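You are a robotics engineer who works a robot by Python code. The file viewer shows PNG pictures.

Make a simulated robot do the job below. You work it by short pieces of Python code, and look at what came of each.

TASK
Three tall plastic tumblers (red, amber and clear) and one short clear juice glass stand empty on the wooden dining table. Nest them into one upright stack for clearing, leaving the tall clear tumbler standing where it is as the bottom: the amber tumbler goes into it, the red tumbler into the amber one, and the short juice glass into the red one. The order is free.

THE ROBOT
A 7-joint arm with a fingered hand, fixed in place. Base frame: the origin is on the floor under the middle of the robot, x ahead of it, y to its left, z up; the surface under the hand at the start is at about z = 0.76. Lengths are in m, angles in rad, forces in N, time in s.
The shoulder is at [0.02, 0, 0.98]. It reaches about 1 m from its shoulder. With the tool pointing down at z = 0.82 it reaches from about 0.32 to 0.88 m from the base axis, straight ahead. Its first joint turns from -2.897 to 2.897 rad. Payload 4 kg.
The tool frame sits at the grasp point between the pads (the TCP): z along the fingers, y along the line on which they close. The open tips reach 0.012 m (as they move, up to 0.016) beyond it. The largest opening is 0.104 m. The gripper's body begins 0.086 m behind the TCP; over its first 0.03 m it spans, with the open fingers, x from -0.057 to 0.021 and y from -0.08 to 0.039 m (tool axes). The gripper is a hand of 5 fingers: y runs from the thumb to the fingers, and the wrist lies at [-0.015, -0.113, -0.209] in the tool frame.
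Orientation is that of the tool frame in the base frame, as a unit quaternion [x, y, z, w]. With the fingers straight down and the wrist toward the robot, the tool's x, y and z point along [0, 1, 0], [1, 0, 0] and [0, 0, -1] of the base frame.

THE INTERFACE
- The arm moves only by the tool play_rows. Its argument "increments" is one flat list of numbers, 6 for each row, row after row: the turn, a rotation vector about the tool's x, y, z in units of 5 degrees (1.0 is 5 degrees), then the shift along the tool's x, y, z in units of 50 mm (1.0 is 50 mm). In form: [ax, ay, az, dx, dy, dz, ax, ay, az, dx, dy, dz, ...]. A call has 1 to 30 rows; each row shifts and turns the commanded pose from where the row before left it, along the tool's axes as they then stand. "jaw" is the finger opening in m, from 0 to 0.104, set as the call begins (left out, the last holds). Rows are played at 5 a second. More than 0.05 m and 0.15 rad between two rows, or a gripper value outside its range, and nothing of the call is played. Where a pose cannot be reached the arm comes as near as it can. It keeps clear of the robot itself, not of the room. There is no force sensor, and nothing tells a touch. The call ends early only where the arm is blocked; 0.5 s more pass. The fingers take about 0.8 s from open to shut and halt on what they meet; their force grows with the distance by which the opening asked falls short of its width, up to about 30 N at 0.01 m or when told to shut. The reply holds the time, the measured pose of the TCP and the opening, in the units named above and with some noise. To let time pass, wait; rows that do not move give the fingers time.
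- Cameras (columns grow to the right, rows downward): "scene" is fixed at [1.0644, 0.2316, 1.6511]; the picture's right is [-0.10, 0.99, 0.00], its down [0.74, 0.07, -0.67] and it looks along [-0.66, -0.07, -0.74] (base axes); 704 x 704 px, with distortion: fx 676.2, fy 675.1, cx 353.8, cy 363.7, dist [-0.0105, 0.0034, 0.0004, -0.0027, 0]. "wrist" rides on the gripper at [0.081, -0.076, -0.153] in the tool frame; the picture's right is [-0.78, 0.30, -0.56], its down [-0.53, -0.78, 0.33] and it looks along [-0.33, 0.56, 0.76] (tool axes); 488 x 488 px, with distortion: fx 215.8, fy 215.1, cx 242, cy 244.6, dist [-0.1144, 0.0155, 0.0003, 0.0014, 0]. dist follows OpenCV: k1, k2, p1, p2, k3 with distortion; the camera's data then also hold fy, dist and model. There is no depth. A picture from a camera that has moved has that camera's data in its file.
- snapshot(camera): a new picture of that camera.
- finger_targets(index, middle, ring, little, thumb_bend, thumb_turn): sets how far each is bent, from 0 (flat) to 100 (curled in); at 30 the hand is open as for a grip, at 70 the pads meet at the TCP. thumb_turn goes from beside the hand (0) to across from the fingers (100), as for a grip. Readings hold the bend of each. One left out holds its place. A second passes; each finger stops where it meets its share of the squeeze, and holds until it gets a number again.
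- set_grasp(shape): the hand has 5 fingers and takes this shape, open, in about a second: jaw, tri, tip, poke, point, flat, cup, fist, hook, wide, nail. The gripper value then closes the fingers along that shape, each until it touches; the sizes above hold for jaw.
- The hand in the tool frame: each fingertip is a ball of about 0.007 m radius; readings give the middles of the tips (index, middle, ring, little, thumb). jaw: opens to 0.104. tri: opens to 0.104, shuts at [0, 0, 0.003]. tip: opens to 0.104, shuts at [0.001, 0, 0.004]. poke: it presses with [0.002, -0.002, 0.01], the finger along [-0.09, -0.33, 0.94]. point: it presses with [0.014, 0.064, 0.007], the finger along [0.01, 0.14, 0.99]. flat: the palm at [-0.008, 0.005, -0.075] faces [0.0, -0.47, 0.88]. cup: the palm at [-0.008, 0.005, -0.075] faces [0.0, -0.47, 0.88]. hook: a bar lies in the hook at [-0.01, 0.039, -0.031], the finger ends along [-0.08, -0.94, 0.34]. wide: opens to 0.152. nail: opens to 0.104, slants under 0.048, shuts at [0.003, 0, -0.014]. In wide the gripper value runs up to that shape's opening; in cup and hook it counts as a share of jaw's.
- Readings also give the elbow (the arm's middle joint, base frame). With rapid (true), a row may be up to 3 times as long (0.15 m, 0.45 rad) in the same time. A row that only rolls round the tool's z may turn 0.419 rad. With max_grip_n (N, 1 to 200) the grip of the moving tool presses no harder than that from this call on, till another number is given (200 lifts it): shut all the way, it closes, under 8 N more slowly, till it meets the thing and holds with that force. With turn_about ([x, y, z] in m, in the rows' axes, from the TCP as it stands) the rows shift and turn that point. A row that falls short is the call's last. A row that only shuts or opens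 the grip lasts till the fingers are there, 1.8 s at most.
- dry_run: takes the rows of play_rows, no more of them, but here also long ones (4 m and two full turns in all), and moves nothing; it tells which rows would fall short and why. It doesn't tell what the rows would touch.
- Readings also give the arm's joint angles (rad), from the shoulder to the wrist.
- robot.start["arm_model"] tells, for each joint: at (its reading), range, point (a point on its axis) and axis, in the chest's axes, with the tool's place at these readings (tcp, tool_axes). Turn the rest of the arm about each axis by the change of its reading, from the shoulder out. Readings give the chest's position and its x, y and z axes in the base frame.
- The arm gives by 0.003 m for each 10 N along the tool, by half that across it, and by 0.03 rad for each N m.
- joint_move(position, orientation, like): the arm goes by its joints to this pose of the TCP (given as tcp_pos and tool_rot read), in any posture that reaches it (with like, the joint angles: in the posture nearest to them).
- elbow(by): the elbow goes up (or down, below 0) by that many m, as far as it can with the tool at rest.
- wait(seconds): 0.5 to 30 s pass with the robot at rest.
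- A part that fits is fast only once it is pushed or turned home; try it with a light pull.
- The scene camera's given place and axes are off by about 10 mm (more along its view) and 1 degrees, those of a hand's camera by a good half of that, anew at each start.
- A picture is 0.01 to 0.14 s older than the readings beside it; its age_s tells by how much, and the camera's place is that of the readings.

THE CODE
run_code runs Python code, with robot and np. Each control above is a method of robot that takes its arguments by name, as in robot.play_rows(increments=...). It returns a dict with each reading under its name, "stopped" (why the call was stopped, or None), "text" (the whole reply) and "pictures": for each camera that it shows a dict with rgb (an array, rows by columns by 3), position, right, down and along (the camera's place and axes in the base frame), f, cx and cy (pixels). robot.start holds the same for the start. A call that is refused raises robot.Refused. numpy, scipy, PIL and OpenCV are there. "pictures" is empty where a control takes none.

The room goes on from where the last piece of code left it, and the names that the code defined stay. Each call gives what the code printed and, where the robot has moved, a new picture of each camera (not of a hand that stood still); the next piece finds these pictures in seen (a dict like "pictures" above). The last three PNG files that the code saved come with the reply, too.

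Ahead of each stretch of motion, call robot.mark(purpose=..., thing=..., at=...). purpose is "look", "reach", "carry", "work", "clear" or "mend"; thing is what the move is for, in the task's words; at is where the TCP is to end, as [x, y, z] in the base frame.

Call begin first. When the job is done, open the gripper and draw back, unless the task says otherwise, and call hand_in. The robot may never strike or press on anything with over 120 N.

Request:
begin()

```text
The code runs in /workdir/runs/start0.
time_s: 0.0
tcp_pos: [0.5523, -0.0953, 1.0836]
tool_rot: [0.707, 0.707, 0.001, 0.0]
grip_width: 0.1036
shape: jaw
bend: [30.0, 30.0, 30.0, 30.0, 30.0, 97.0]
fingertips: [[0.0048, 0.0583, 0.0034], [-0.0112, 0.059, 0.0037], [-0.0279, 0.0589, 0.0007], [-0.0432, 0.0573, -0.0192], [0.0003, -0.0583, 0.0018]]
joint angles: [0.97, 0.215, 0.841, 1.585, -0.063, 0.775, -0.164]
elbow: [0.0659, -0.0699, 1.3476]
chest position: [-0.0001, 0.0003, 0.98]
chest axes: [[1.0, -0.0004, 0.0], [0.0004, 1.0, 0.0], [0.0, 0.0, 1.0]]
at 0 s; pictures: scene, wrist
```

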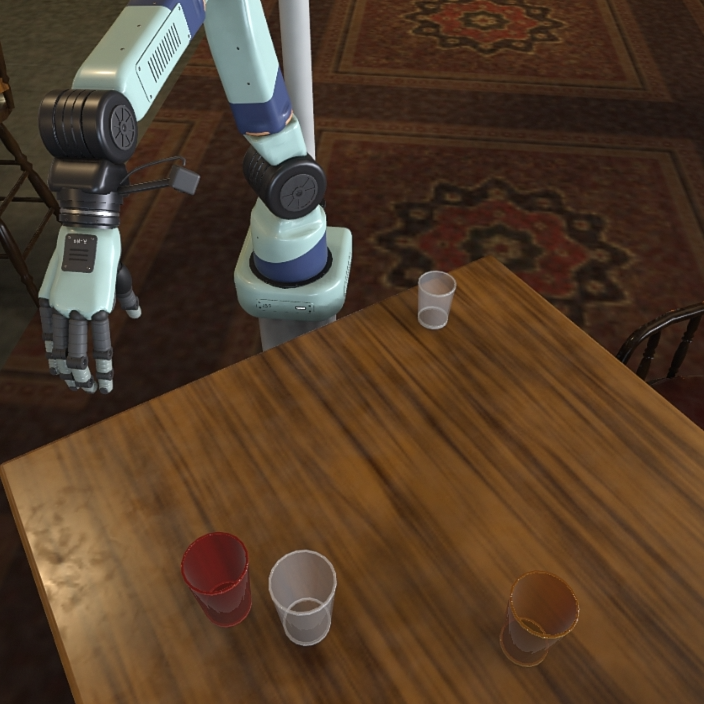

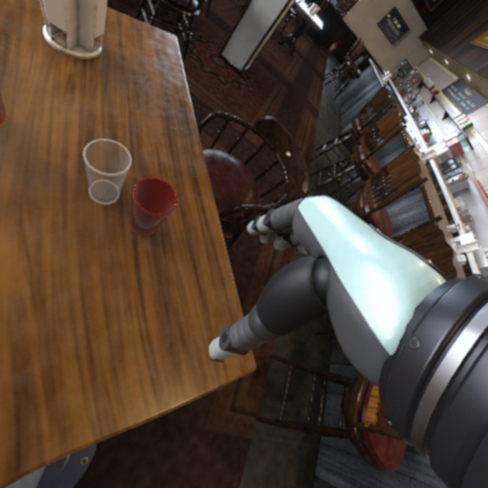

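```python
import numpy as np, cv2, os
from PIL import Image
s=robot.start
for k,v in s.items():
    if k!='pictures': print(k, v)
for c,p in s['pictures'].items():
    print(c,{k:(v if k!='rgb' else v.shape) for k,v in p.items()})
print(os.listdir('.'))
def crop(img,box,sc,name):
    im=Image.fromarray(img).crop(box); im=im.resize((im.width*sc,im.height*sc),Image.BICUBIC); im.save(name)
S0=s['pictures']['scene']; W0=s['pictures']['wrist']
crop(S0['rgb'],(160,510,360,660),6,'a.png')
crop(S0['rgb'],(470,550,610,690),6,'b.png')
crop(S0['rgb'],(400,255,480,345),10,'c.png')
```

```text
stopped None
text time_s: 0.0
tcp_pos: [0.5523, -0.0953, 1.0836]
tool_rot: [0.707, 0.707, 0.001, 0.0]
grip_width: 0.1036
shape: jaw
bend: [30.0, 30.0, 30.0, 30.0, 30.0, 97.0]
fingertips: [[0.0048, 0.0583, 0.0034], [-0.0112, 0.059, 0.0037], [-0.0279, 0.0589, 0.0007], [-0.0432, 0.0573, -0.0192], [0.0003, -0.0583, 0.0018]]
joint angles: [0.97, 0.215, 0.841, 1.585, -0.063, 0.775, -0.164]
elbow: [0.0659, -0.0699, 1.3476]
chest position: [-0.0001, 0.0003, 0.98]
chest axes: [[1.0, -0.0004, 0.0], [0.0004, 1.0, 0.0], [0.0, 0.0, 1.0]]
time_s 0.0
tcp_pos [0.5523, -0.0953, 1.0836]
tool_rot [0.707, 0.707, 0.001, 0.0]
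grip_width 0.1036
shape jaw
bend [30.0, 30.0, 30.0, 30.0, 30.0, 97.0]
fingertips [[0.0048, 0.0583, 0.0034], [-0.0112, 0.059, 0.0037], [-0.0279, 0.0589, 0.0007], [-0.0432, 0.0573, -0.0192], [0.0003, -0.0583, 0.0018]]
joint angles [0.97, 0.215, 0.841, 1.585, -0.063, 0.775, -0.164]
elbow [0.0659, -0.0699, 1.3476]
chest position [-0.0001, 0.0003, 0.98]
chest axes [[1.0, -0.0004, 0.0], [0.0004, 1.0, 0.0], [0.0, 0.0, 1.0]]
arm_model {'at': [0.97128, 0.21433, 0.84177, 1.58458, -0.06231, 0.77475, -0.16336], 'range': [[-2.86234, 2.86234], [-1.46608, 2.05949], [-2.56563, 2.56563], [0.03491, 2.6529], [-2.86234, 2.86234], [-2.00713, 2.00713], [-3.00197, 3.00197]], 'point': [[0.02, 0.0, -0.19], [0.02, 0.0, 0.0], [0.0337, -0.02, 0.1114], [0.0656, -0.0668, 0.3713], [0.1849, -0.0806, 0.3524], [0.4385, -0.1101, 0.3123], [0.4806, -0.1101, 0.2564]], 'axis': [[0.0, 0.0, -1.0], [0.8256, 0.5643, 0.0], [0.1201, -0.1757, 0.9771], [0.1388, 0.9775, 0.1587], [0.9813, -0.1141, -0.1552], [0.1302, 0.9867, 0.0977], [0.6019, -0.0003, -0.7986]], 'slides': [False, False, False, False, False, False, False], 'tcp': [0.552, -0.0952, 0.1031], 'tool_axes': [[0.0004, 1.0, -0.0001], [1.0, -0.0004, 0.0001], [0.0001, -0.0001, -1.0]]}
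scene {'position': array([1.0644, 0.2316, 1.6511]), 'right': array([-0.0996,  0.995 ,  0.    ]), 'down': array([ 0.7408,  0.0741, -0.6676]), 'along': array([-0.6643, -0.0665, -0.7445]), 'f': 676.2, 'cx': 353.8, 'cy': 363.7, 'fy': 675.1, 'dist': array([-0.0105,  0.0034,  0.0004, -0.0027,  0.    ]), 'model': 'radial', 'age_s': 0.065, 'rgb': (704, 704, 3)}
wrist {'position': array([ 0.4748, -0.014 ,  1.2358]), 'right': array([ 0.2959, -0.7765,  0.5563]), 'down': array([-0.7768, -0.5345, -0.3329]), 'along': array([ 0.556 , -0.3336, -0.7614]), 'f': 215.8, 'cx': 242.0, 'cy': 244.6, 'fy': 215.1, 'dist': array([-0.1144,  0.0155,  0.0003,  0.0014,  0.    ]), 'model': 'radial', 'age_s': 0.035, 'rgb': (488, 488, 3)}
['now.json', '.link', '.new', '.mark', '.shown', 'printed.txt', 'pics']
at 0 s; pictures: a.png, b.png, c.png
```

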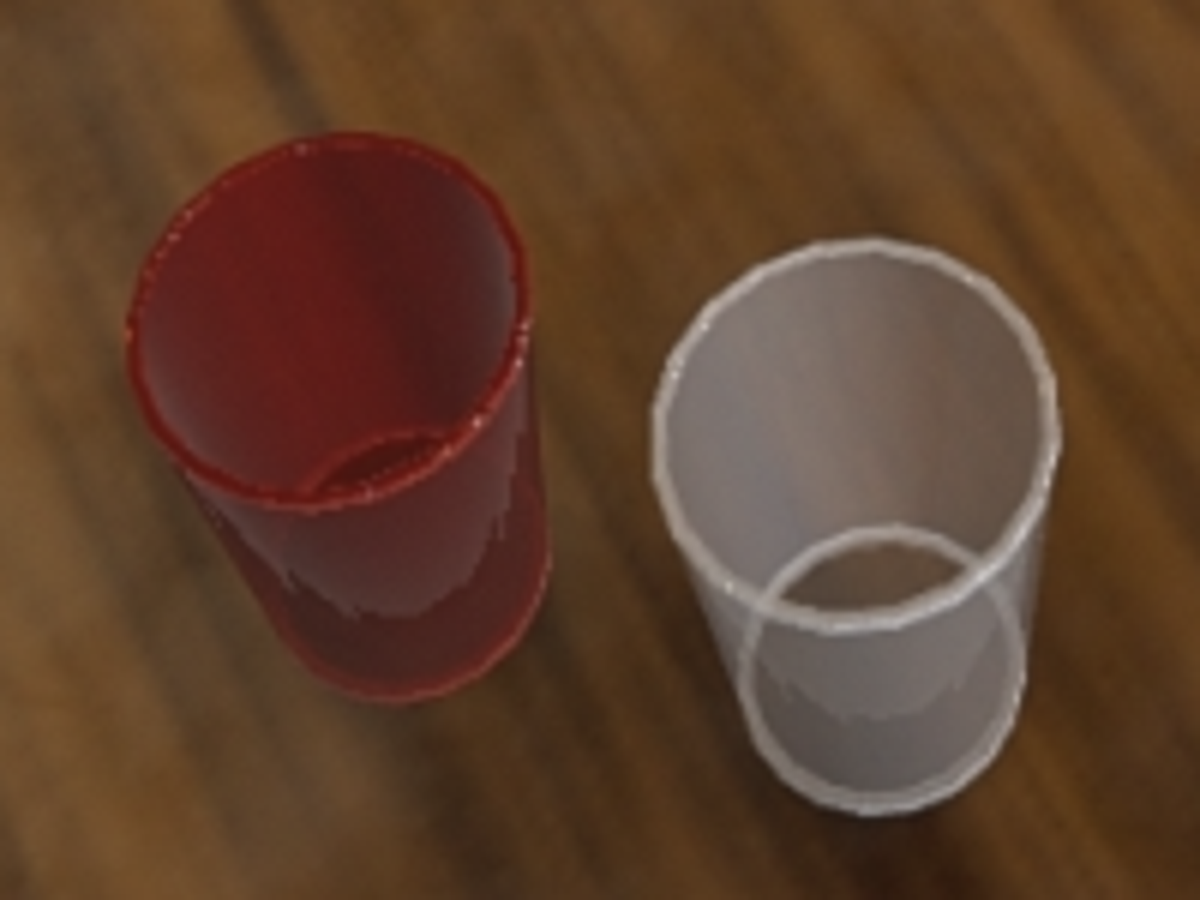

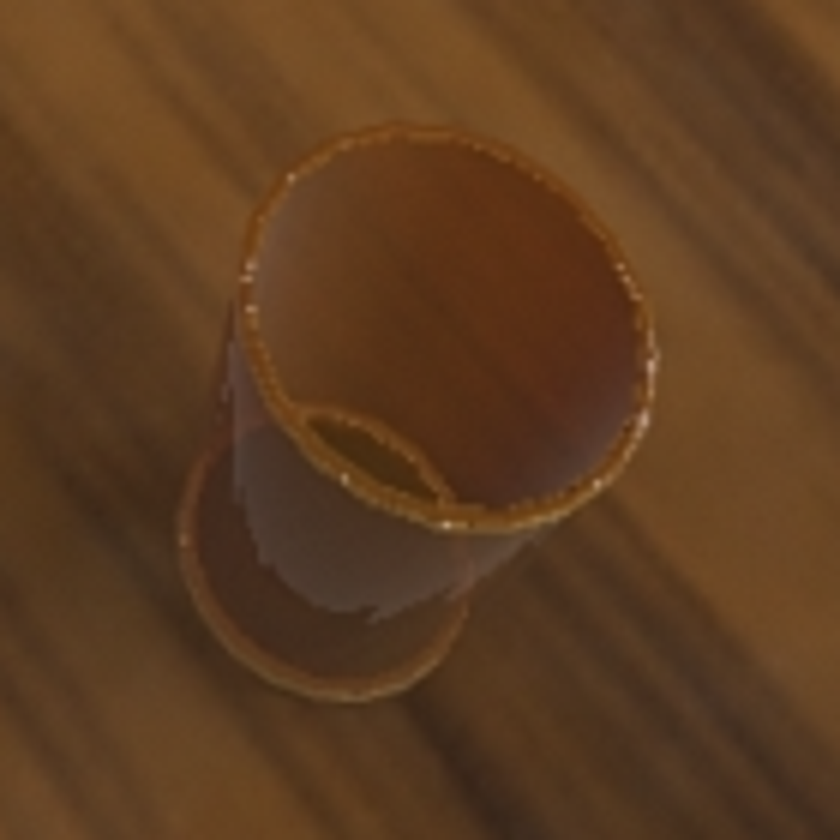

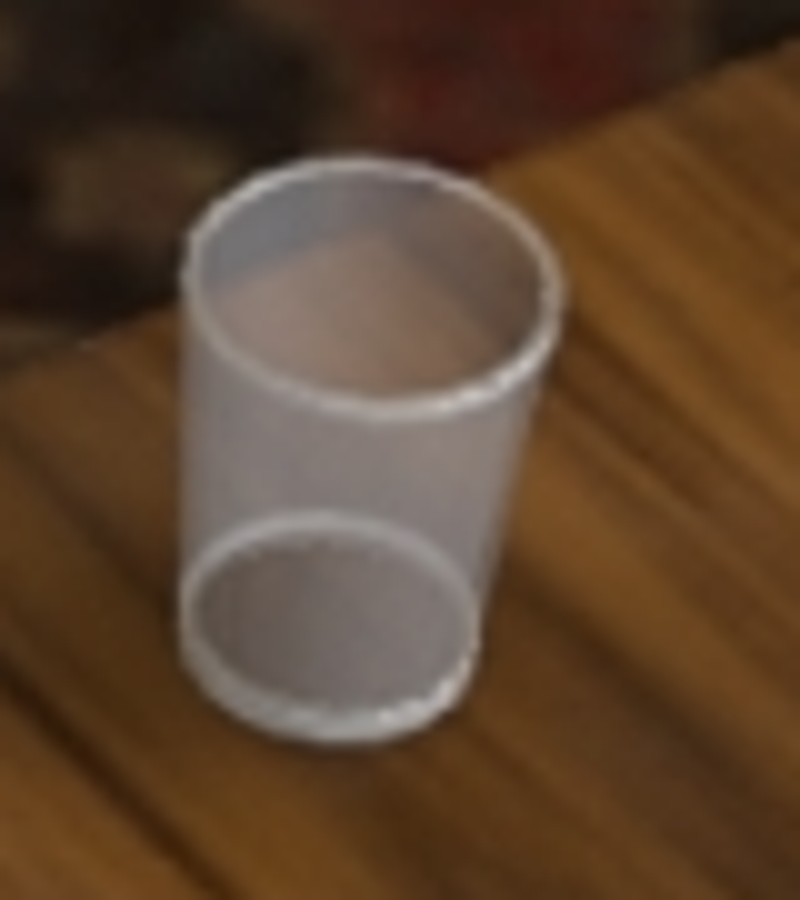

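```python
from scipy.optimize import least_squares
from scipy.spatial.transform import Rotation as Rot
def camR(c):
    R=np.array([c['right'],c['down'],c['along']],float)
    u,_,vt=np.linalg.svd(R); return u@vt
def K(c): return np.array([[c['f'],0,c['cx']],[0,c['fy'],c['cy']],[0,0,1.]])
def proj(c,P):
    P=np.atleast_2d(np.array(P,float)); Q=(P-c['position'])@camR(c).T
    x=Q[:,0]/Q[:,2]; y=Q[:,1]/Q[:,2]; k1,k2,p1,p2,k3=c['dist']; r2=x*x+y*y
    d=1+k1*r2+k2*r2*r2+k3*r2**3
    xd=x*d+2*p1*x*y+p2*(r2+2*x*x); yd=y*d+p1*(r2+2*y*y)+2*p2*x*y
    return np.c_[c['f']*xd+c['cx'],c['fy']*yd+c['cy']]
def rays(c,uv):
    uv=np.atleast_2d(np.array(uv,float))
    n=cv2.undistortPointsIter(uv.reshape(-1,1,2),K(c),np.array(c['dist'],float),None,None,(cv2.TERM_CRITERIA_COUNT|cv2.TERM_CRITERIA_EPS,100,1e-10)).reshape(-1,2)
    d=np.c_[n,np.ones(len(n))]@camR(c); return d/np.linalg.norm(d,axis=1)[:,None]
def onz(c,uv,z):
    d=rays(c,uv); t=(z-c['position'][2])/d[:,2]; return c['position']+d*t[:,None]
def unc(pts,box,sc): return (np.array(pts,float)+0.5)/sc-0.5+np.array(box[:2])
A=(160,510);B=(470,550);C=(400,255)
obsS={
'red':(unc([(125,335),(145,258),(190,198),(260,150),(345,129),(420,141),(485,183),(522,245),(534,315),(520,375),(475,440),(410,488),(310,514),(230,498),(165,452),(135,395)],A,6),
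       unc([(553,555),(540,605),(500,658),(450,692),(395,703),(340,690),(295,655)],A,6)),
'clear':(unc([(651,430),(668,355),(715,295),(790,250),(870,236),(950,255),(1015,305),(1050,365),(1062,430),(1045,500),(1000,568),(930,617),(850,635),(770,620),(700,575),(663,505)],A,6),
       unc([(1027,670),(1012,732),(965,787),(880,817),(810,802),(757,755),(737,690)],A,6)),
'amber':(unc([(241,280),(255,212),(300,160),(400,121),(480,132),(560,175),(625,250),(658,350),(648,430),(605,493),(540,528),(480,535),(400,520),(330,480),(275,420),(247,345)],B,6),
       unc([(177,535),(190,595),(230,655),(290,692),(350,703),(410,685),(455,642),(195,460)],B,6)),
'juice':(unc([(183,275),(205,215),(270,170),(360,154),(450,170),(525,215),(566,295),(545,360),(480,405),(390,422),(300,405),(220,355)],C,10),
       unc([(178,625),(195,680),(255,727),(335,746),(410,733),(465,690),(482,635)],C,10))}
def fitc(P):
    f=lambda q:np.linalg.norm(P[:,:2]-q[:2],axis=1)-q[2]
    r=least_squares(f,np.r_[P[:,:2].mean(0),0.03]); return r.x,np.std(r.fun)
for n,(rim,base) in obsS.items():
    b,e=fitc(onz(S0,base,0.76))
    def f(q):
        P=onz(S0,rim,q[0]); return np.linalg.norm(P[:,:2]-b[:2],axis=1)-q[1]
    r=least_squares(f,[0.88,0.04])
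    print(n,b.round(4),round(e,5),'rim z,r',r.x.round(4),np.std(r.fun).round(5),fitc(onz(S0,rim,r.x[0])))
print('corners',onz(S0,[(1,465),(490,255),(76,703),(703,427)],0.76))
crop(W0['rgb'],(70,125,190,245),9,'a.png')
crop(W0['rgb'],(0,0,244,244),4,'b.png')
```

```text
red [0.7167 0.0277 0.0312] 0.0002 rim z,r [0.883  0.0409] 0.00066 (array([0.71643332, 0.02819774, 0.04091289]), np.float64(0.0005136878797149421))
clear [0.7303 0.1359 0.0319] 0.0001 rim z,r [0.8839 0.0407] 0.00086 (array([0.7299813 , 0.13689221, 0.04068692]), np.float64(0.00037936352011566464))
amber [0.7292 0.4195 0.0315] 0.00019 rim z,r [0.8841 0.0405] 0.00073 (array([0.72956093, 0.42017475, 0.04053007]), np.float64(0.000452690202012963))
juice [0.1399 0.2882 0.0286] 0.00025 rim z,r [0.8481 0.0351] 0.00076 (array([0.13993979, 0.2887441 , 0.03512142]), np.float64(0.0006656961376253637))
corners [[ 0.53541472 -0.37366653  0.76      ]
 [-0.06059873  0.40305352  0.76      ]
 [ 0.85752756 -0.12914619  0.76      ]
 [ 0.35105646  0.7369534   0.76      ]]
at 0 s; pictures: a.png, b.png
```

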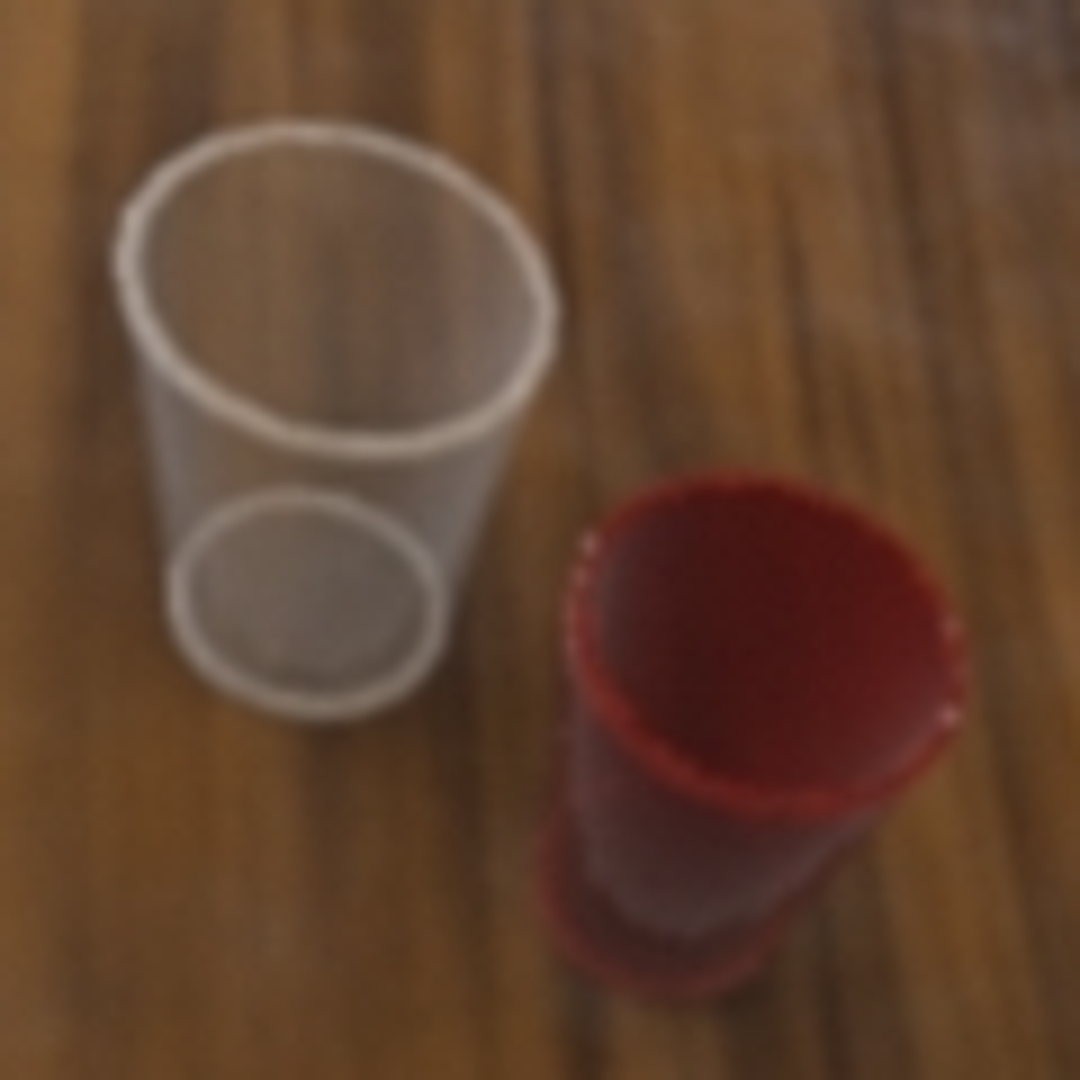

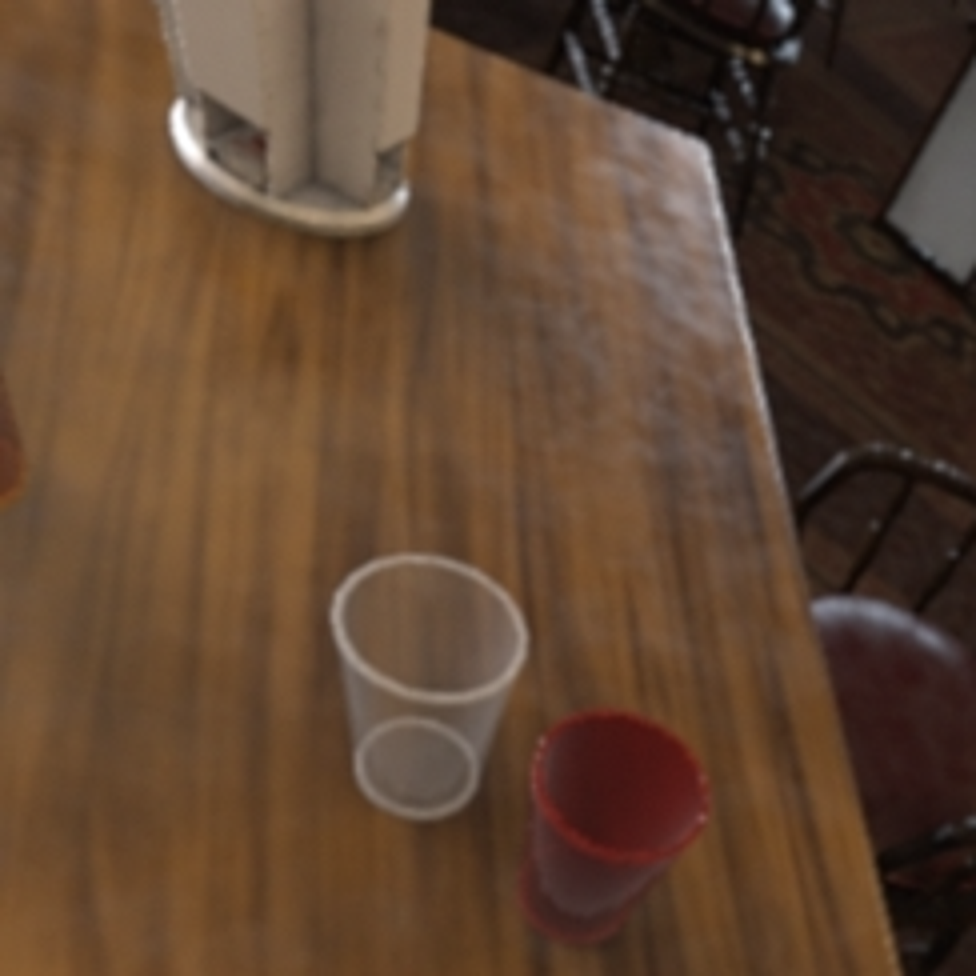

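```python
D=(70,125)
obsW0={'clear':(unc([(113,262),(130,200),(200,140),(300,119),(400,135),(480,180),(540,250),(561,315),(540,380),(470,438),(370,461),(280,442),(190,395),(135,330)],D,9),
 unc([(165,592),(185,655),(245,703),(320,722),(390,705),(435,660),(450,605)],D,9)),
'red':(unc([(566,620),(585,545),(650,490),(740,470),(830,487),(910,545),(960,620),(970,680),(945,745),(880,800),(800,820),(710,800),(630,750),(580,690)],D,9),
 unc([(536,875),(555,935),(605,982),(670,1003),(740,985),(785,940)],D,9))}
for n,(rim,base) in obsW0.items():
    b,e=fitc(onz(W0,base,0.76))
    def f(q):
        P=onz(W0,rim,q[0]); return np.linalg.norm(P[:,:2]-b[:2],axis=1)-q[1]
    r=least_squares(f,[0.88,0.04])
    print(n,b.round(4),round(e,5),'rim z,r',r.x.round(4),np.std(r.fun).round(5),fitc(onz(W0,rim,0.884)))
print(onz(W0,[(256,368),(177,36),(80,58),(0,485)],0.76))
AM=s['arm_model']; q0=np.array(AM['at']); RNG=np.array(AM['range']); PT=np.array(AM['point'])+[0,0,0.98]; AX=np.array(AM['axis']); AX/=np.linalg.norm(AX,axis=1)[:,None]
T0p=np.array(AM['tcp'])+[0,0,0.98]; T0R=np.array(AM['tool_axes']).T
def fk(q,allp=False):
    R=np.eye(3); t=np.zeros(3); pts=[]; axs=[]
    for i in range(7):
        pts.append(R@PT[i]+t); axs.append(R@AX[i])
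        Ri=Rot.from_rotvec(AX[i]*(q[i]-q0[i])).as_matrix(); ti=PT[i]-Ri@PT[i]
        t=R@ti+t; R=R@Ri
    if allp: return R@T0p+t,R@T0R,np.array(pts),np.array(axs)
    return R@T0p+t,R@T0R
print(fk(q0))
im=S0['rgb'].copy()
tips=np.array(s['fingertips'])@Rot.from_quat(s['tool_rot']).as_matrix().T+s['tcp_pos']
uv=proj(S0,tips); print(uv)
def mark(img,box,sc,uvs,name,col=(0,255,0)):
    im=np.array(Image.fromarray(img).crop(box).resize(((box[2]-box[0])*sc,(box[3]-box[1])*sc),Image.BICUBIC))
    for u in uvs:
        p=(np.array(u)-box[:2]+0.5)*sc-0.5
        if np.all(np.abs(p)<1e4): cv2.circle(im,(int(round(p[0])),int(round(p[1]))),2,col,-1)
    Image.fromarray(im).save(name)
mark(S0['rgb'],(20,210,200,410),5,uv,'a.png')
mark(W0['rgb'],(180,170,400,390),5,proj(W0,tips),'b.png')
```

```text
clear [0.7269 0.137  0.0325] 0.00039 rim z,r [0.8823 0.0415] 0.00061 (array([0.72543045, 0.13675036, 0.04124404]), np.float64(0.00045226977727241195))
red [0.7146 0.027  0.0318] 0.00026 rim z,r [0.8816 0.0412] 0.0016 (array([0.71268727, 0.02871633, 0.04086014]), np.float64(0.0006446754038471556))
[[ 0.53267646 -0.37727734  0.76      ]
 [ 1.54817833  0.41901695  0.76      ]
 [ 1.04344843  0.46400873  0.76      ]
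 [ 0.24776408 -0.00935447  0.76      ]]
(array([ 0.552 , -0.0952,  1.0831]), array([[ 4.e-04,  1.e+00,  1.e-04],
       [ 1.e+00, -4.e-04, -1.e-04],
       [-1.e-04,  1.e-04, -1.e+00]]))
[[104.47225587 382.7353395 ]
 [ 90.28118323 382.309449  ]
 [ 74.8649564  379.35546293]
 [ 56.14177017 365.28267192]
 [133.55574295 309.14198786]]
at 0 s; pictures: a.png, b.png
```

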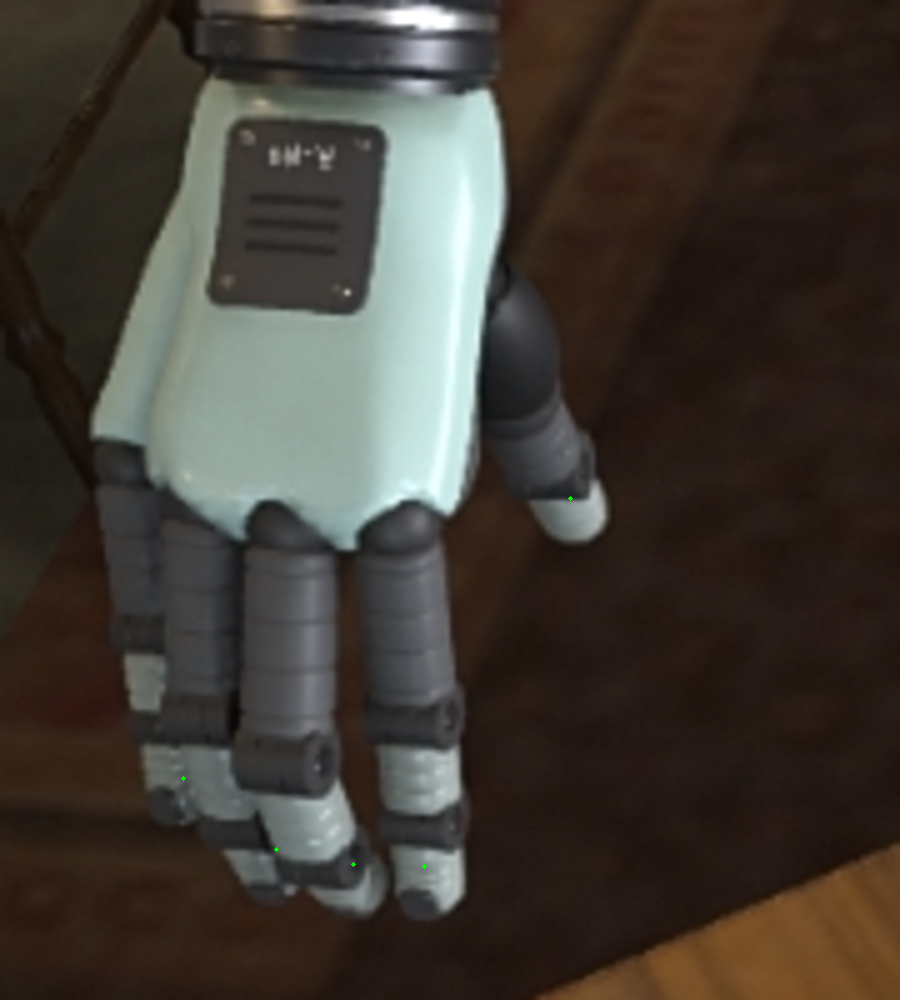

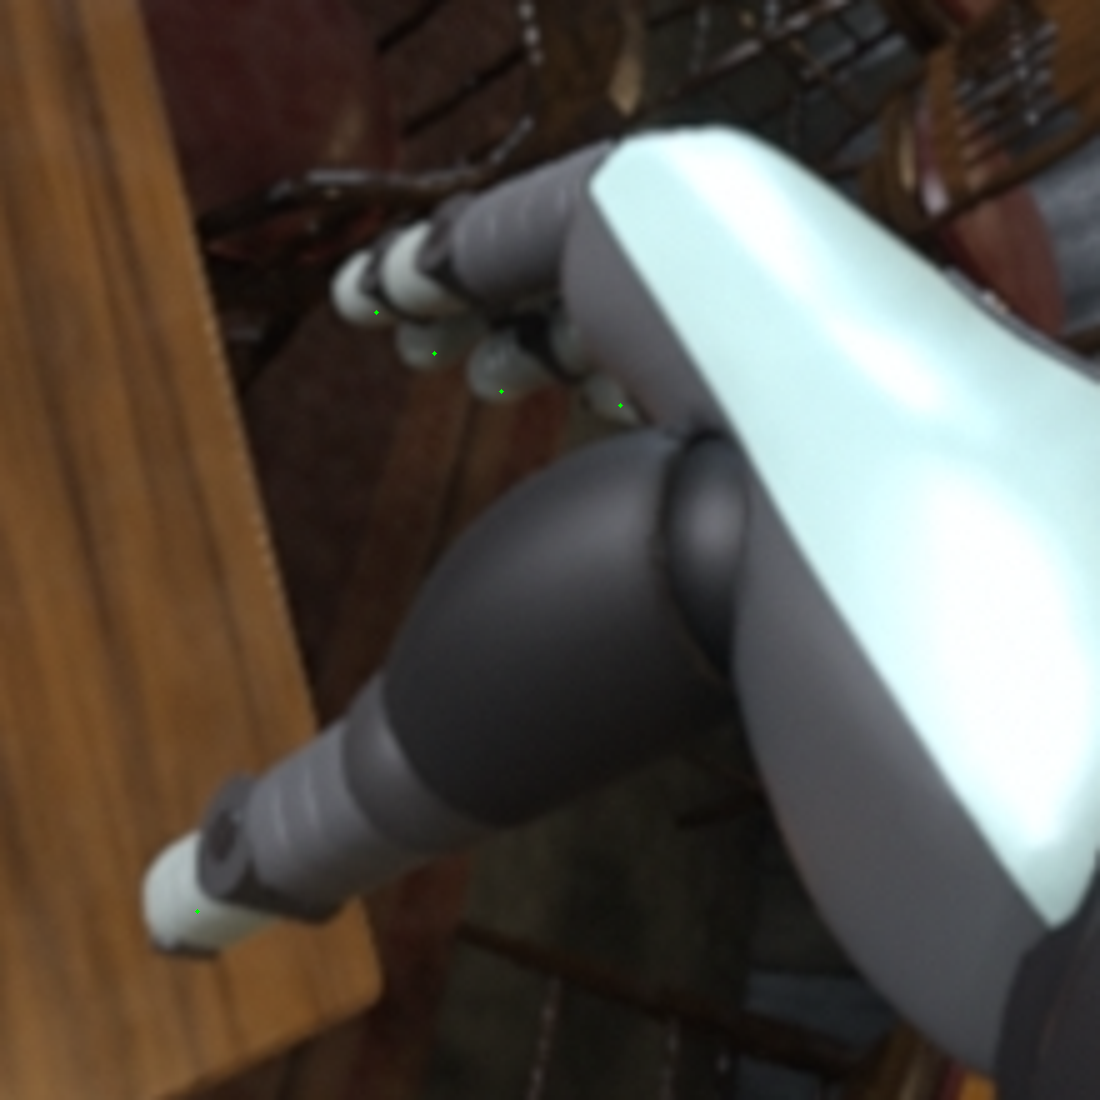

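```python
Rd=np.array([[0,1,0],[1,0,0],[0,0,-1.]]).T
def Ryaw(deg): return Rot.from_euler('z',deg,degrees=True).as_matrix()@Rd
cmd={'p':T0p.copy(),'R':Rd.copy()}
def rows_for(poses,p=None,R=None):
    p=cmd['p'] if p is None else p; R=cmd['R'] if R is None else R; out=[]
    for pn,Rn in poses:
        a=Rot.from_matrix(R.T@Rn).as_rotvec(); d=R.T@(np.array(pn)-p)
        out+=list(np.degrees(a)/5)+list(d/0.05); p=np.array(pn,float); R=Rn
    return [float(x) for x in out]
from scipy.spatial.transform import Slerp
def bez(P,t):
    P=[np.array(x,float) for x in P]
    while len(P)>1: P=[(1-t)*a+t*b for a,b in zip(P[:-1],P[1:])]
    return P[0]
def path(ctrl,R1=None,vmax=0.042,wmax=0.12,acc=0.014,p0=None,R0=None,rwin=(0,1),nmin=1):
    # smooth Bezier path from the commanded pose, eased at both ends
    p0=cmd['p'] if p0 is None else p0; R0=cmd['R'] if R0 is None else R0; R1=R0 if R1 is None else R1
    ts=np.linspace(0,1,400); C=np.array([bez([p0]+list(ctrl),t) for t in ts])
    L=np.r_[0,np.cumsum(np.linalg.norm(np.diff(C,axis=0),axis=1))]; rv=Rot.from_matrix(R0.T@R1).as_rotvec(); ang=np.linalg.norm(rv)
    v=vmax if ang<1e-6 else min(vmax,wmax*L[-1]*(rwin[1]-rwin[0])/ang)
    n=nmin
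    while True:
        st=np.array([min(v,acc*(i+1),acc*(n-i)) for i in range(n)])
        if st.sum()>=L[-1]: break
        n+=1
    u=np.cumsum(st)/st.sum(); out=[]
    for x in u:
        p=np.array([np.interp(x*L[-1],L,C[:,k]) for k in range(3)]); w=np.clip((x-rwin[0])/(rwin[1]-rwin[0]),0,1)
        out.append((p,R0@Rot.from_rotvec(rv*w).as_matrix()))
    return out
LOG=[]
def show(r):
    Rm=Rot.from_quat(r['tool_rot']).as_matrix()
    print('t',r['time_s'],'stopped',r['stopped'],'tcp',r['tcp_pos'],'err mm',((np.array(r['tcp_pos'])-cmd['p'])*1e3).round(1),'rot err deg',np.degrees(Rot.from_matrix(Rm@cmd['R'].T).as_rotvec()).round(2),'grip',r['grip_width'])
    print(' bend',r['bend'],'tips',r['fingertips']); print(' q',r['joint angles'],'elbow',r['elbow'])
def play(poses,**kw):
    r=robot.play_rows(increments=rows_for(poses),**kw)
    cmd['p']=np.array(poses[-1][0],float); cmd['R']=poses[-1][1]; LOG.append(r); show(r); return r
def dry(poses):
    r=robot.dry_run(increments=rows_for(poses)); print(r['text'])
pa=np.array([0.727,0.420]); pc=np.array([0.727,0.137]); pr=np.array([0.714,0.028]); pj=np.array([0.138,0.289])
P1=path([[0.66,0.25,1.05],[0.722,0.415,1.0],[*pa,0.935]],Ryaw(30)); print(len(P1))
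dry(P1)
dry([(np.r_[pa,0.935],Ryaw(30)),(np.r_[pa,0.87],Ryaw(30)),(np.r_[pa,0.93],Ryaw(30)),(np.r_[0.727,0.3,1.02],Ryaw(20)),(np.r_[pc,1.02],Ryaw(10)),(np.r_[pc,0.9],Ryaw(10)),(np.r_[pc,1.07],Ryaw(10))])
for y in (30,60,90,120,0):
    print(y); dry([(np.r_[0.4,0.3,1.0],Ryaw(y/2)),(np.r_[pj,0.95],Ryaw(y)),(np.r_[pj,0.84],Ryaw(y))])
```

```text
16
every row is in reach
fingertips at the last pose, as now bent (base frame): [[0.774, 0.454, 0.932], [0.784, 0.44, 0.931], [0.792, 0.425, 0.935], [0.798, 0.411, 0.954], [0.676, 0.39, 0.933]]
every row is in reach
fingertips at the last pose, as now bent (base frame): [[0.783, 0.153, 1.067], [0.787, 0.136, 1.066], [0.79, 0.12, 1.07], [0.791, 0.104, 1.089], [0.669, 0.127, 1.068]]
30
every row is in reach
fingertips at the last pose, as now bent (base frame): [[0.185, 0.323, 0.837], [0.195, 0.309, 0.836], [0.203, 0.294, 0.84], [0.209, 0.28, 0.859], [0.087, 0.26, 0.838]]
60
every row is in reach
fingertips at the last pose, as now bent (base frame): [[0.162, 0.342, 0.837], [0.177, 0.335, 0.836], [0.192, 0.326, 0.84], [0.204, 0.317, 0.859], [0.109, 0.238, 0.838]]
90
every row is in reach
fingertips at the last pose, as now bent (base frame): [[0.132, 0.347, 0.837], [0.149, 0.348, 0.836], [0.166, 0.348, 0.84], [0.181, 0.346, 0.859], [0.138, 0.23, 0.838]]
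120
every row is in reach
fingertips at the last pose, as now bent (base frame): [[0.104, 0.336, 0.837], [0.118, 0.346, 0.836], [0.133, 0.354, 0.84], [0.147, 0.36, 0.859], [0.168, 0.238, 0.838]]
0
every row is in reach
fingertips at the last pose, as now bent (base frame): [[0.196, 0.295, 0.837], [0.197, 0.278, 0.836], [0.197, 0.261, 0.84], [0.195, 0.246, 0.859], [0.079, 0.289, 0.838]]
at 0 s; pictures: scene, wrist
```

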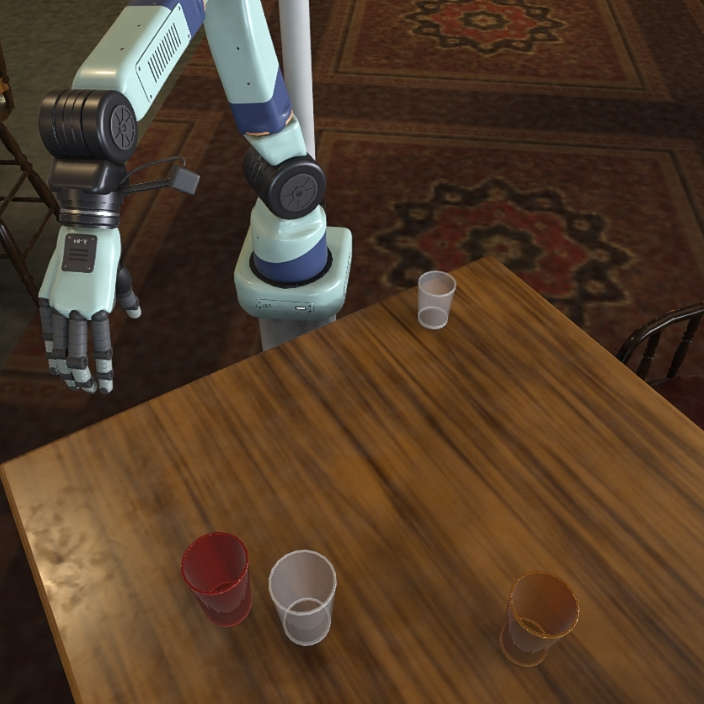

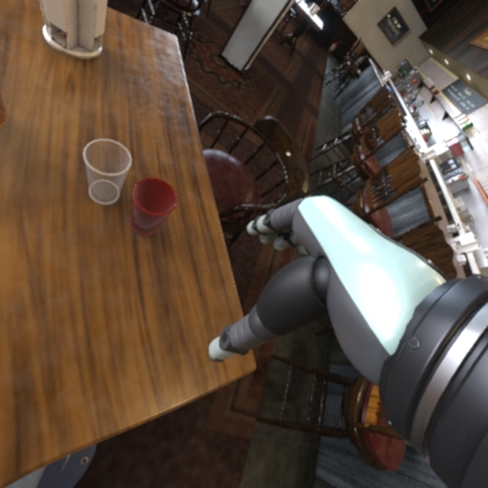

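```python
robot.mark(purpose='reach',thing='amber tumbler',at=[0.727,0.420,0.875])
r=robot.set_grasp(shape='tri'); show(r)
P1=path([[0.66,0.25,1.05],[0.722,0.415,1.0],[*pa,0.925]],Ryaw(30),rwin=(0,0.9))
r1=play(P1)
print(r1['pictures'].keys())
```

```text
t 0.9 stopped None tcp [0.5523, -0.0951, 1.0836] err mm [0.3 0.1 0.5] rot err deg [ 0.08 -0.08  0.  ] grip 0.1018
 bend [31.0, 30.0, 92.0, 92.0, 30.0, 97.0] tips [[0.0085, 0.0579, 0.004], [-0.0094, 0.0587, 0.0048], [-0.0252, -0.0079, -0.0507], [-0.0367, -0.0085, -0.0544], [0.0003, -0.0583, 0.0018]]
 q [0.972, 0.215, 0.841, 1.585, -0.063, 0.775, -0.162] elbow [0.0659, -0.0699, 1.3476]
t 4.7 stopped None tcp [0.7263, 0.4212, 0.9241] err mm [-0.7  1.2 -0.9] rot err deg [ 0.04 -0.16 -0.26] grip 0.1018
 bend [31.0, 30.0, 95.0, 96.0, 30.0, 97.0] tips [[0.0085, 0.0579, 0.004], [-0.0094, 0.0587, 0.0048], [-0.0248, -0.0067, -0.0554], [-0.036, -0.0078, -0.0618], [0.0005, -0.0604, 0.0019]]
 q [-0.335, 1.108, 0.641, 0.607, -0.693, 0.892, 0.213] elbow [0.3424, 0.111, 1.1506]
dict_keys([])
at 5 s; pictures: scene, wrist
```

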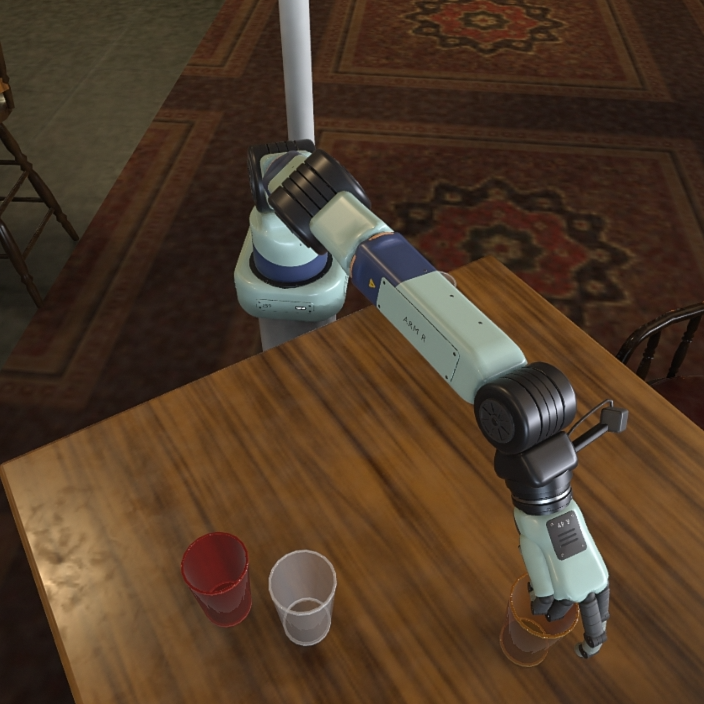

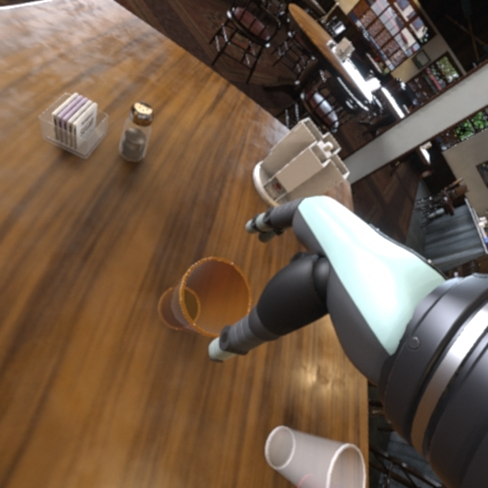

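```python
S1=seen['scene']; W1=seen['wrist']
print({k:v for k,v in W1.items() if k!='rgb'})
def circ(c,z,r,n=60):
    a=np.linspace(0,2*np.pi,n,endpoint=False); return np.c_[c[0]+r*np.cos(a),c[1]+r*np.sin(a),np.full(n,z)]
def tipsW(r): return np.array(r['fingertips'])@Rot.from_quat(r['tool_rot']).as_matrix().T+r['tcp_pos']
mark(W1['rgb'],(145,205,305,375),6,np.r_[proj(W1,circ(pa,0.883,0.040)),proj(W1,circ(pa,0.76,0.031)),proj(W1,tipsW(r1))],'a.png')
mark(W1['rgb'],(250,410,380,488),8,np.r_[proj(W1,circ(pc,0.883,0.040)),proj(W1,circ(pc,0.76,0.031))],'b.png')
mark(S1['rgb'],(480,530,630,680),7,proj(S1,tipsW(r1)),'c.png')
```

```text
{'position': array([0.62  , 0.453 , 1.0759]), 'right': array([ 0.6395, -0.5294,  0.5574]), 'down': array([-0.4114, -0.8482, -0.3334]), 'along': array([ 0.6493, -0.0161, -0.7603]), 'f': 215.8, 'cx': 242.0, 'cy': 244.6, 'fy': 215.1, 'dist': array([-0.1144,  0.0155,  0.0003,  0.0014,  0.    ]), 'model': 'radial', 'age_s': 0.03}
at 5 s; pictures: a.png, b.png, c.png
```

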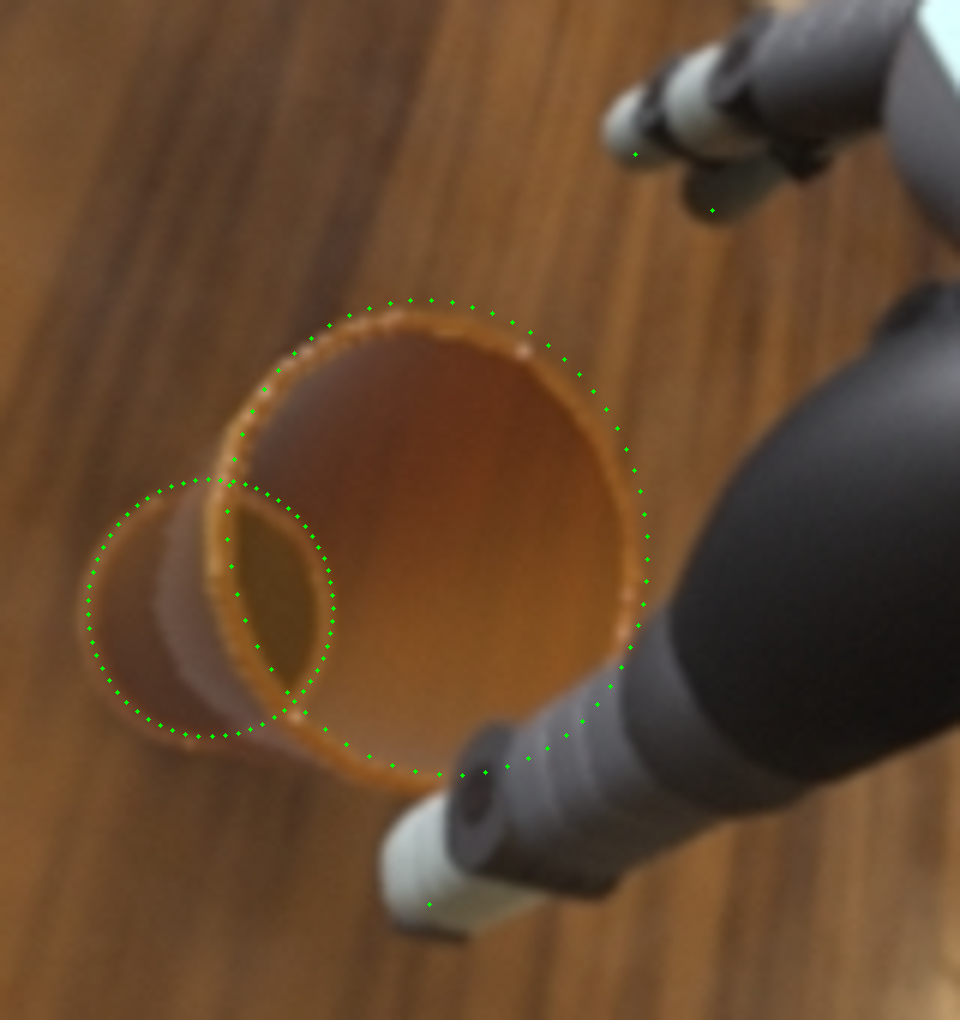

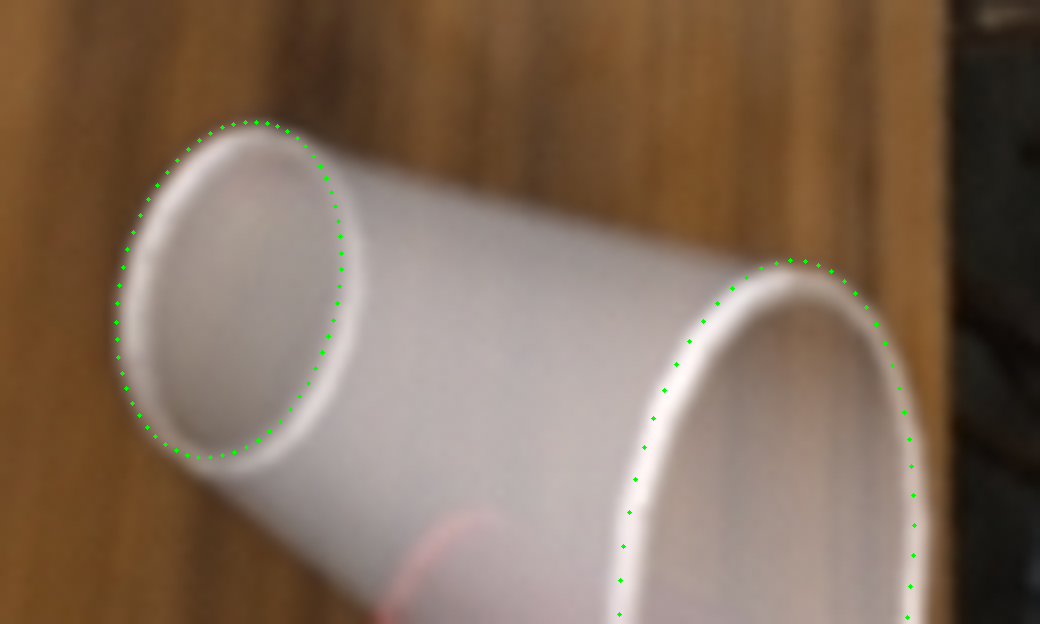

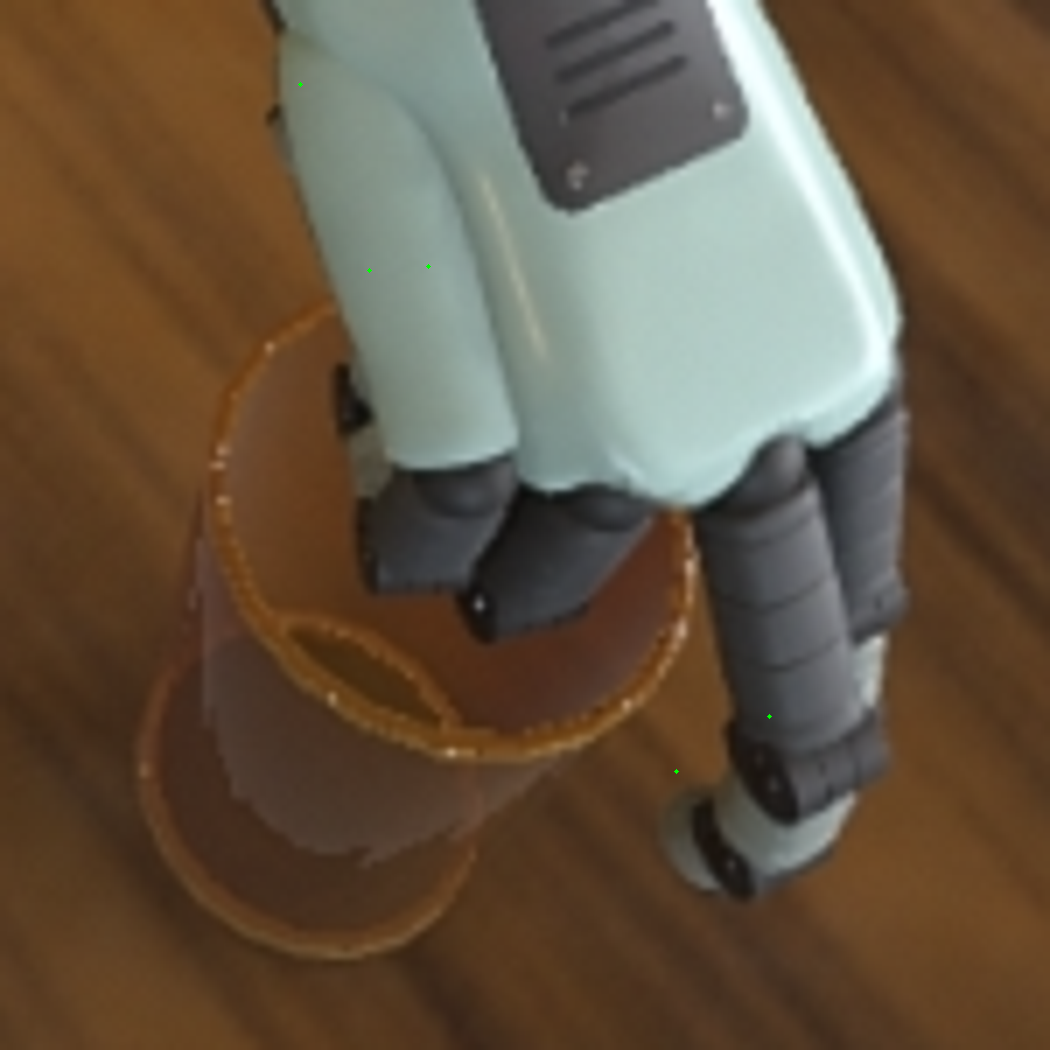

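```python
E=(145,205);F=(250,410)
obsW1={'amber':(unc([(400,308),(470,314),(530,340),(585,390),(625,465),(645,550),(638,630),(440,793),(380,787),(260,692),(225,635),(206,560),(208,490),(228,430),(262,380),(310,340),(355,317)],E,6),
 unc([(80,610),(92,555),(125,512),(165,490),(88,665),(125,718),(185,750)],E,6)),
 'clear':(unc([(790,264),(740,280),(700,320),(660,385),(630,460),(615,540),(612,610),(850,287),(890,345),(915,420),(928,510),(926,600)],F,8),
 unc([(255,124),(200,143),(155,195),(127,260),(119,330),(130,400),(165,450)],F,8))}
def fixS(c,x):
    c=dict(c); R=Rot.from_rotvec(x[:3]).as_matrix().T@camR(c)
    c['position']=c['position']+x[3:6]@camR(c); c['right'],c['down'],c['along']=R; return c
fixW=fixS
def circ_res(c,uv,cen,r,ax=np.array([0,0,1.])):
    # signed pixel distance of points to the picture of a circle (outside is +)
    ax=ax/np.linalg.norm(ax); e1=np.cross([0,1,0],ax); e1/=np.linalg.norm(e1); e2=np.cross(ax,e1)
    a=np.linspace(0,2*np.pi,181); P=proj(c,cen+r*(np.cos(a)[:,None]*e1+np.sin(a)[:,None]*e2))
    A_=P[:-1]; d=P[1:]-A_; t=np.clip(((uv[:,None]-A_)*d).sum(2)/(d*d).sum(1),0,1); Q=A_+t[...,None]*d
    D_=np.linalg.norm(uv[:,None]-Q,axis=2); i=D_.argmin(1); k=np.arange(len(uv)); q=Q[k,i]
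    return D_[k,i]*np.sign(((uv-q)*(q-P.mean(0))).sum(1))
tri_t=np.array([[0.0085,0.0579,0.004],[-0.0094,0.0587,0.0048],[0.0004,-0.0595,0.0019]])
def tool2w(r,P): return np.atleast_2d(P)@Rot.from_quat(r['tool_rot']).as_matrix().T+r['tcp_pos']
views=[('S',S0,obsS),('W',W0,obsW0),('W',W1,obsW1)]
ptobs=[('W',W1,tool2w(r1,tri_t),unc([(644,128),(720,187),(440,868)],E,6),np.array([0.8,0.8,1.8])),
       ('S',S1,tool2w(r1,tri_t[1]),unc([(703,835)],(480,530),7),np.array([1.5])),
       ('S',S0,tipsW(s)[[0,1,2,4]],unc([(430,885),(355,883),(270,872),(575,510)],(20,210),5),np.array([1.2,1.2,1.5,1.5]))]
names=['red','clear','amber','juice']
def unpack(x):
    return dict(xs=x[:6],xw=x[6:12],zt=x[12],H=x[13],rr=x[14],rb=x[15],Hj=x[16],rrj=x[17],rbj=x[18],bias=x[19],xy={n:x[20+2*i:22+2*i] for i,n in enumerate(names)})
extra=[]
def res(x):
    u=unpack(x); out=[x[:3]/0.012,x[3:6]/[0.007,0.007,0.012],x[6:9]/0.008,x[9:12]/0.005,[(u['zt']-0.76)/0.006,(u['bias']-0.4)/0.3]]
    fx=lambda k,c:fixS(c,u['xs'] if k=='S' else u['xw'])
    for k,c,ob in views:
        c=fx(k,c)
        for n,(rim,base) in ob.items():
            H,rr,rb=(u['Hj'],u['rrj'],u['rbj']) if n=='juice' else (u['H'],u['rr'],u['rb'])
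            if rim is not None: out.append((circ_res(c,rim,np.r_[u['xy'][n],u['zt']+H],rr)-u['bias'])/1.0)
            if base is not None: out.append((circ_res(c,base,np.r_[u['xy'][n],u['zt']],rb)-u['bias'])/1.0)
    for k,c,P,uv,sg in ptobs: out.append(((proj(fx(k,c),P)-uv)/sg[:,None]).ravel())
    a=onz(fx('S',S0),[(1,465)],u['zt'])-onz(fx('W',W0),[(256,368)],u['zt']); out.append(a[0,:2]/0.006)
    for f in extra: out.append(f(u,fx))
    return np.concatenate([np.ravel(o) for o in out])
x0=np.r_[np.zeros(12),0.76,0.123,0.040,0.031,0.088,0.034,0.028,0.4,pr,pc,pa,pj]
def solve(x0):
    sol=least_squares(res,x0,x_scale=np.r_[np.full(19,0.01),1,np.full(8,0.01)],diff_step=None)
    sd=np.sqrt(np.diag(np.linalg.inv(sol.jac.T@sol.jac))); u=unpack(sol.x); v=unpack(sd)
    for k in u:
        if k=='xy':
            for n in names: print(n,u[k][n].round(4),v[k][n].round(4))
        else: print(k,np.round(u[k],4),np.round(v[k],4))
    print('cost',sol.cost,len(sol.fun)); return sol
sol=solve(x0); U=unpack(sol.x); print(sol.fun[-18:].round(1))
```

```text
xs [ 0.0049  0.0044 -0.0039 -0.0064 -0.0014  0.0072] [0.0039 0.0034 0.0017 0.003  0.0029 0.0015]
xw [-0.0067 -0.0009  0.0034 -0.001   0.0026 -0.0003] [0.0031 0.0027 0.0014 0.0008 0.0009 0.0011]
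zt 0.7613 0.0015
H 0.1212 0.0011
rr 0.0399 0.0003
rb 0.0307 0.0005
Hj 0.0873 0.0019
rrj 0.0337 0.0008
rbj 0.0274 0.0012
bias 0.6173 0.2339
red [0.7085 0.0263] [0.0008 0.0008]
clear [0.7216 0.1344] [0.0007 0.0007]
amber [0.7204 0.417 ] [0.0008 0.0006]
juice [0.1299 0.2861] [0.0035 0.0016]
cost 15.886432143611948 205
[-0.6  0.4 -0.3 -0.3  0.4 -0.2  0.3 -0.5 -1.  -0.  -0.5 -0.1  0.6 -0.6
 -0.4  0.4  0.6  0.6]
at 5 s; pictures: none, as the robot has not moved
```

```python
pa=U['xy']['amber'].copy(); pc=U['xy']['clear'].copy(); pr=U['xy']['red'].copy(); pj=U['xy']['juice'].copy()
g=pa+[0.0005,-0.0005]
robot.mark(purpose='reach',thing='amber tumbler',at=[*g,0.875])
r2=play(path([[*g,0.918],[*g,0.905],[*g,0.875]],vmax=0.018,acc=0.008))
W2=robot.snapshot(camera='wrist')['pictures']['wrist']
c=fixS(W2,U['xw'])
mark(W2['rgb'],(145,195,325,385),5,np.r_[proj(c,circ(pa,0.8825,0.040)),proj(c,circ(pa,0.7613,0.031)),proj(c,tipsW(r2))],'a.png')
```

```text
t 6.2 stopped None tcp [0.7214, 0.4172, 0.875] err mm [0.5 0.7 0. ] rot err deg [ 0.  0. -0.] grip 0.1018
 bend [31.0, 30.0, 95.0, 96.0, 30.0, 97.0] tips [[0.0085, 0.0579, 0.004], [-0.0094, 0.0587, 0.0048], [-0.0248, -0.0067, -0.0554], [-0.036, -0.0078, -0.0618], [0.0005, -0.0604, 0.0019]]
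 q [-0.297, 1.122, 0.649, 0.731, -0.749, 0.78, 0.271] elbow [0.3462, 0.1006, 1.1436]
at 6 s; pictures: scene, wrist, a.png
```

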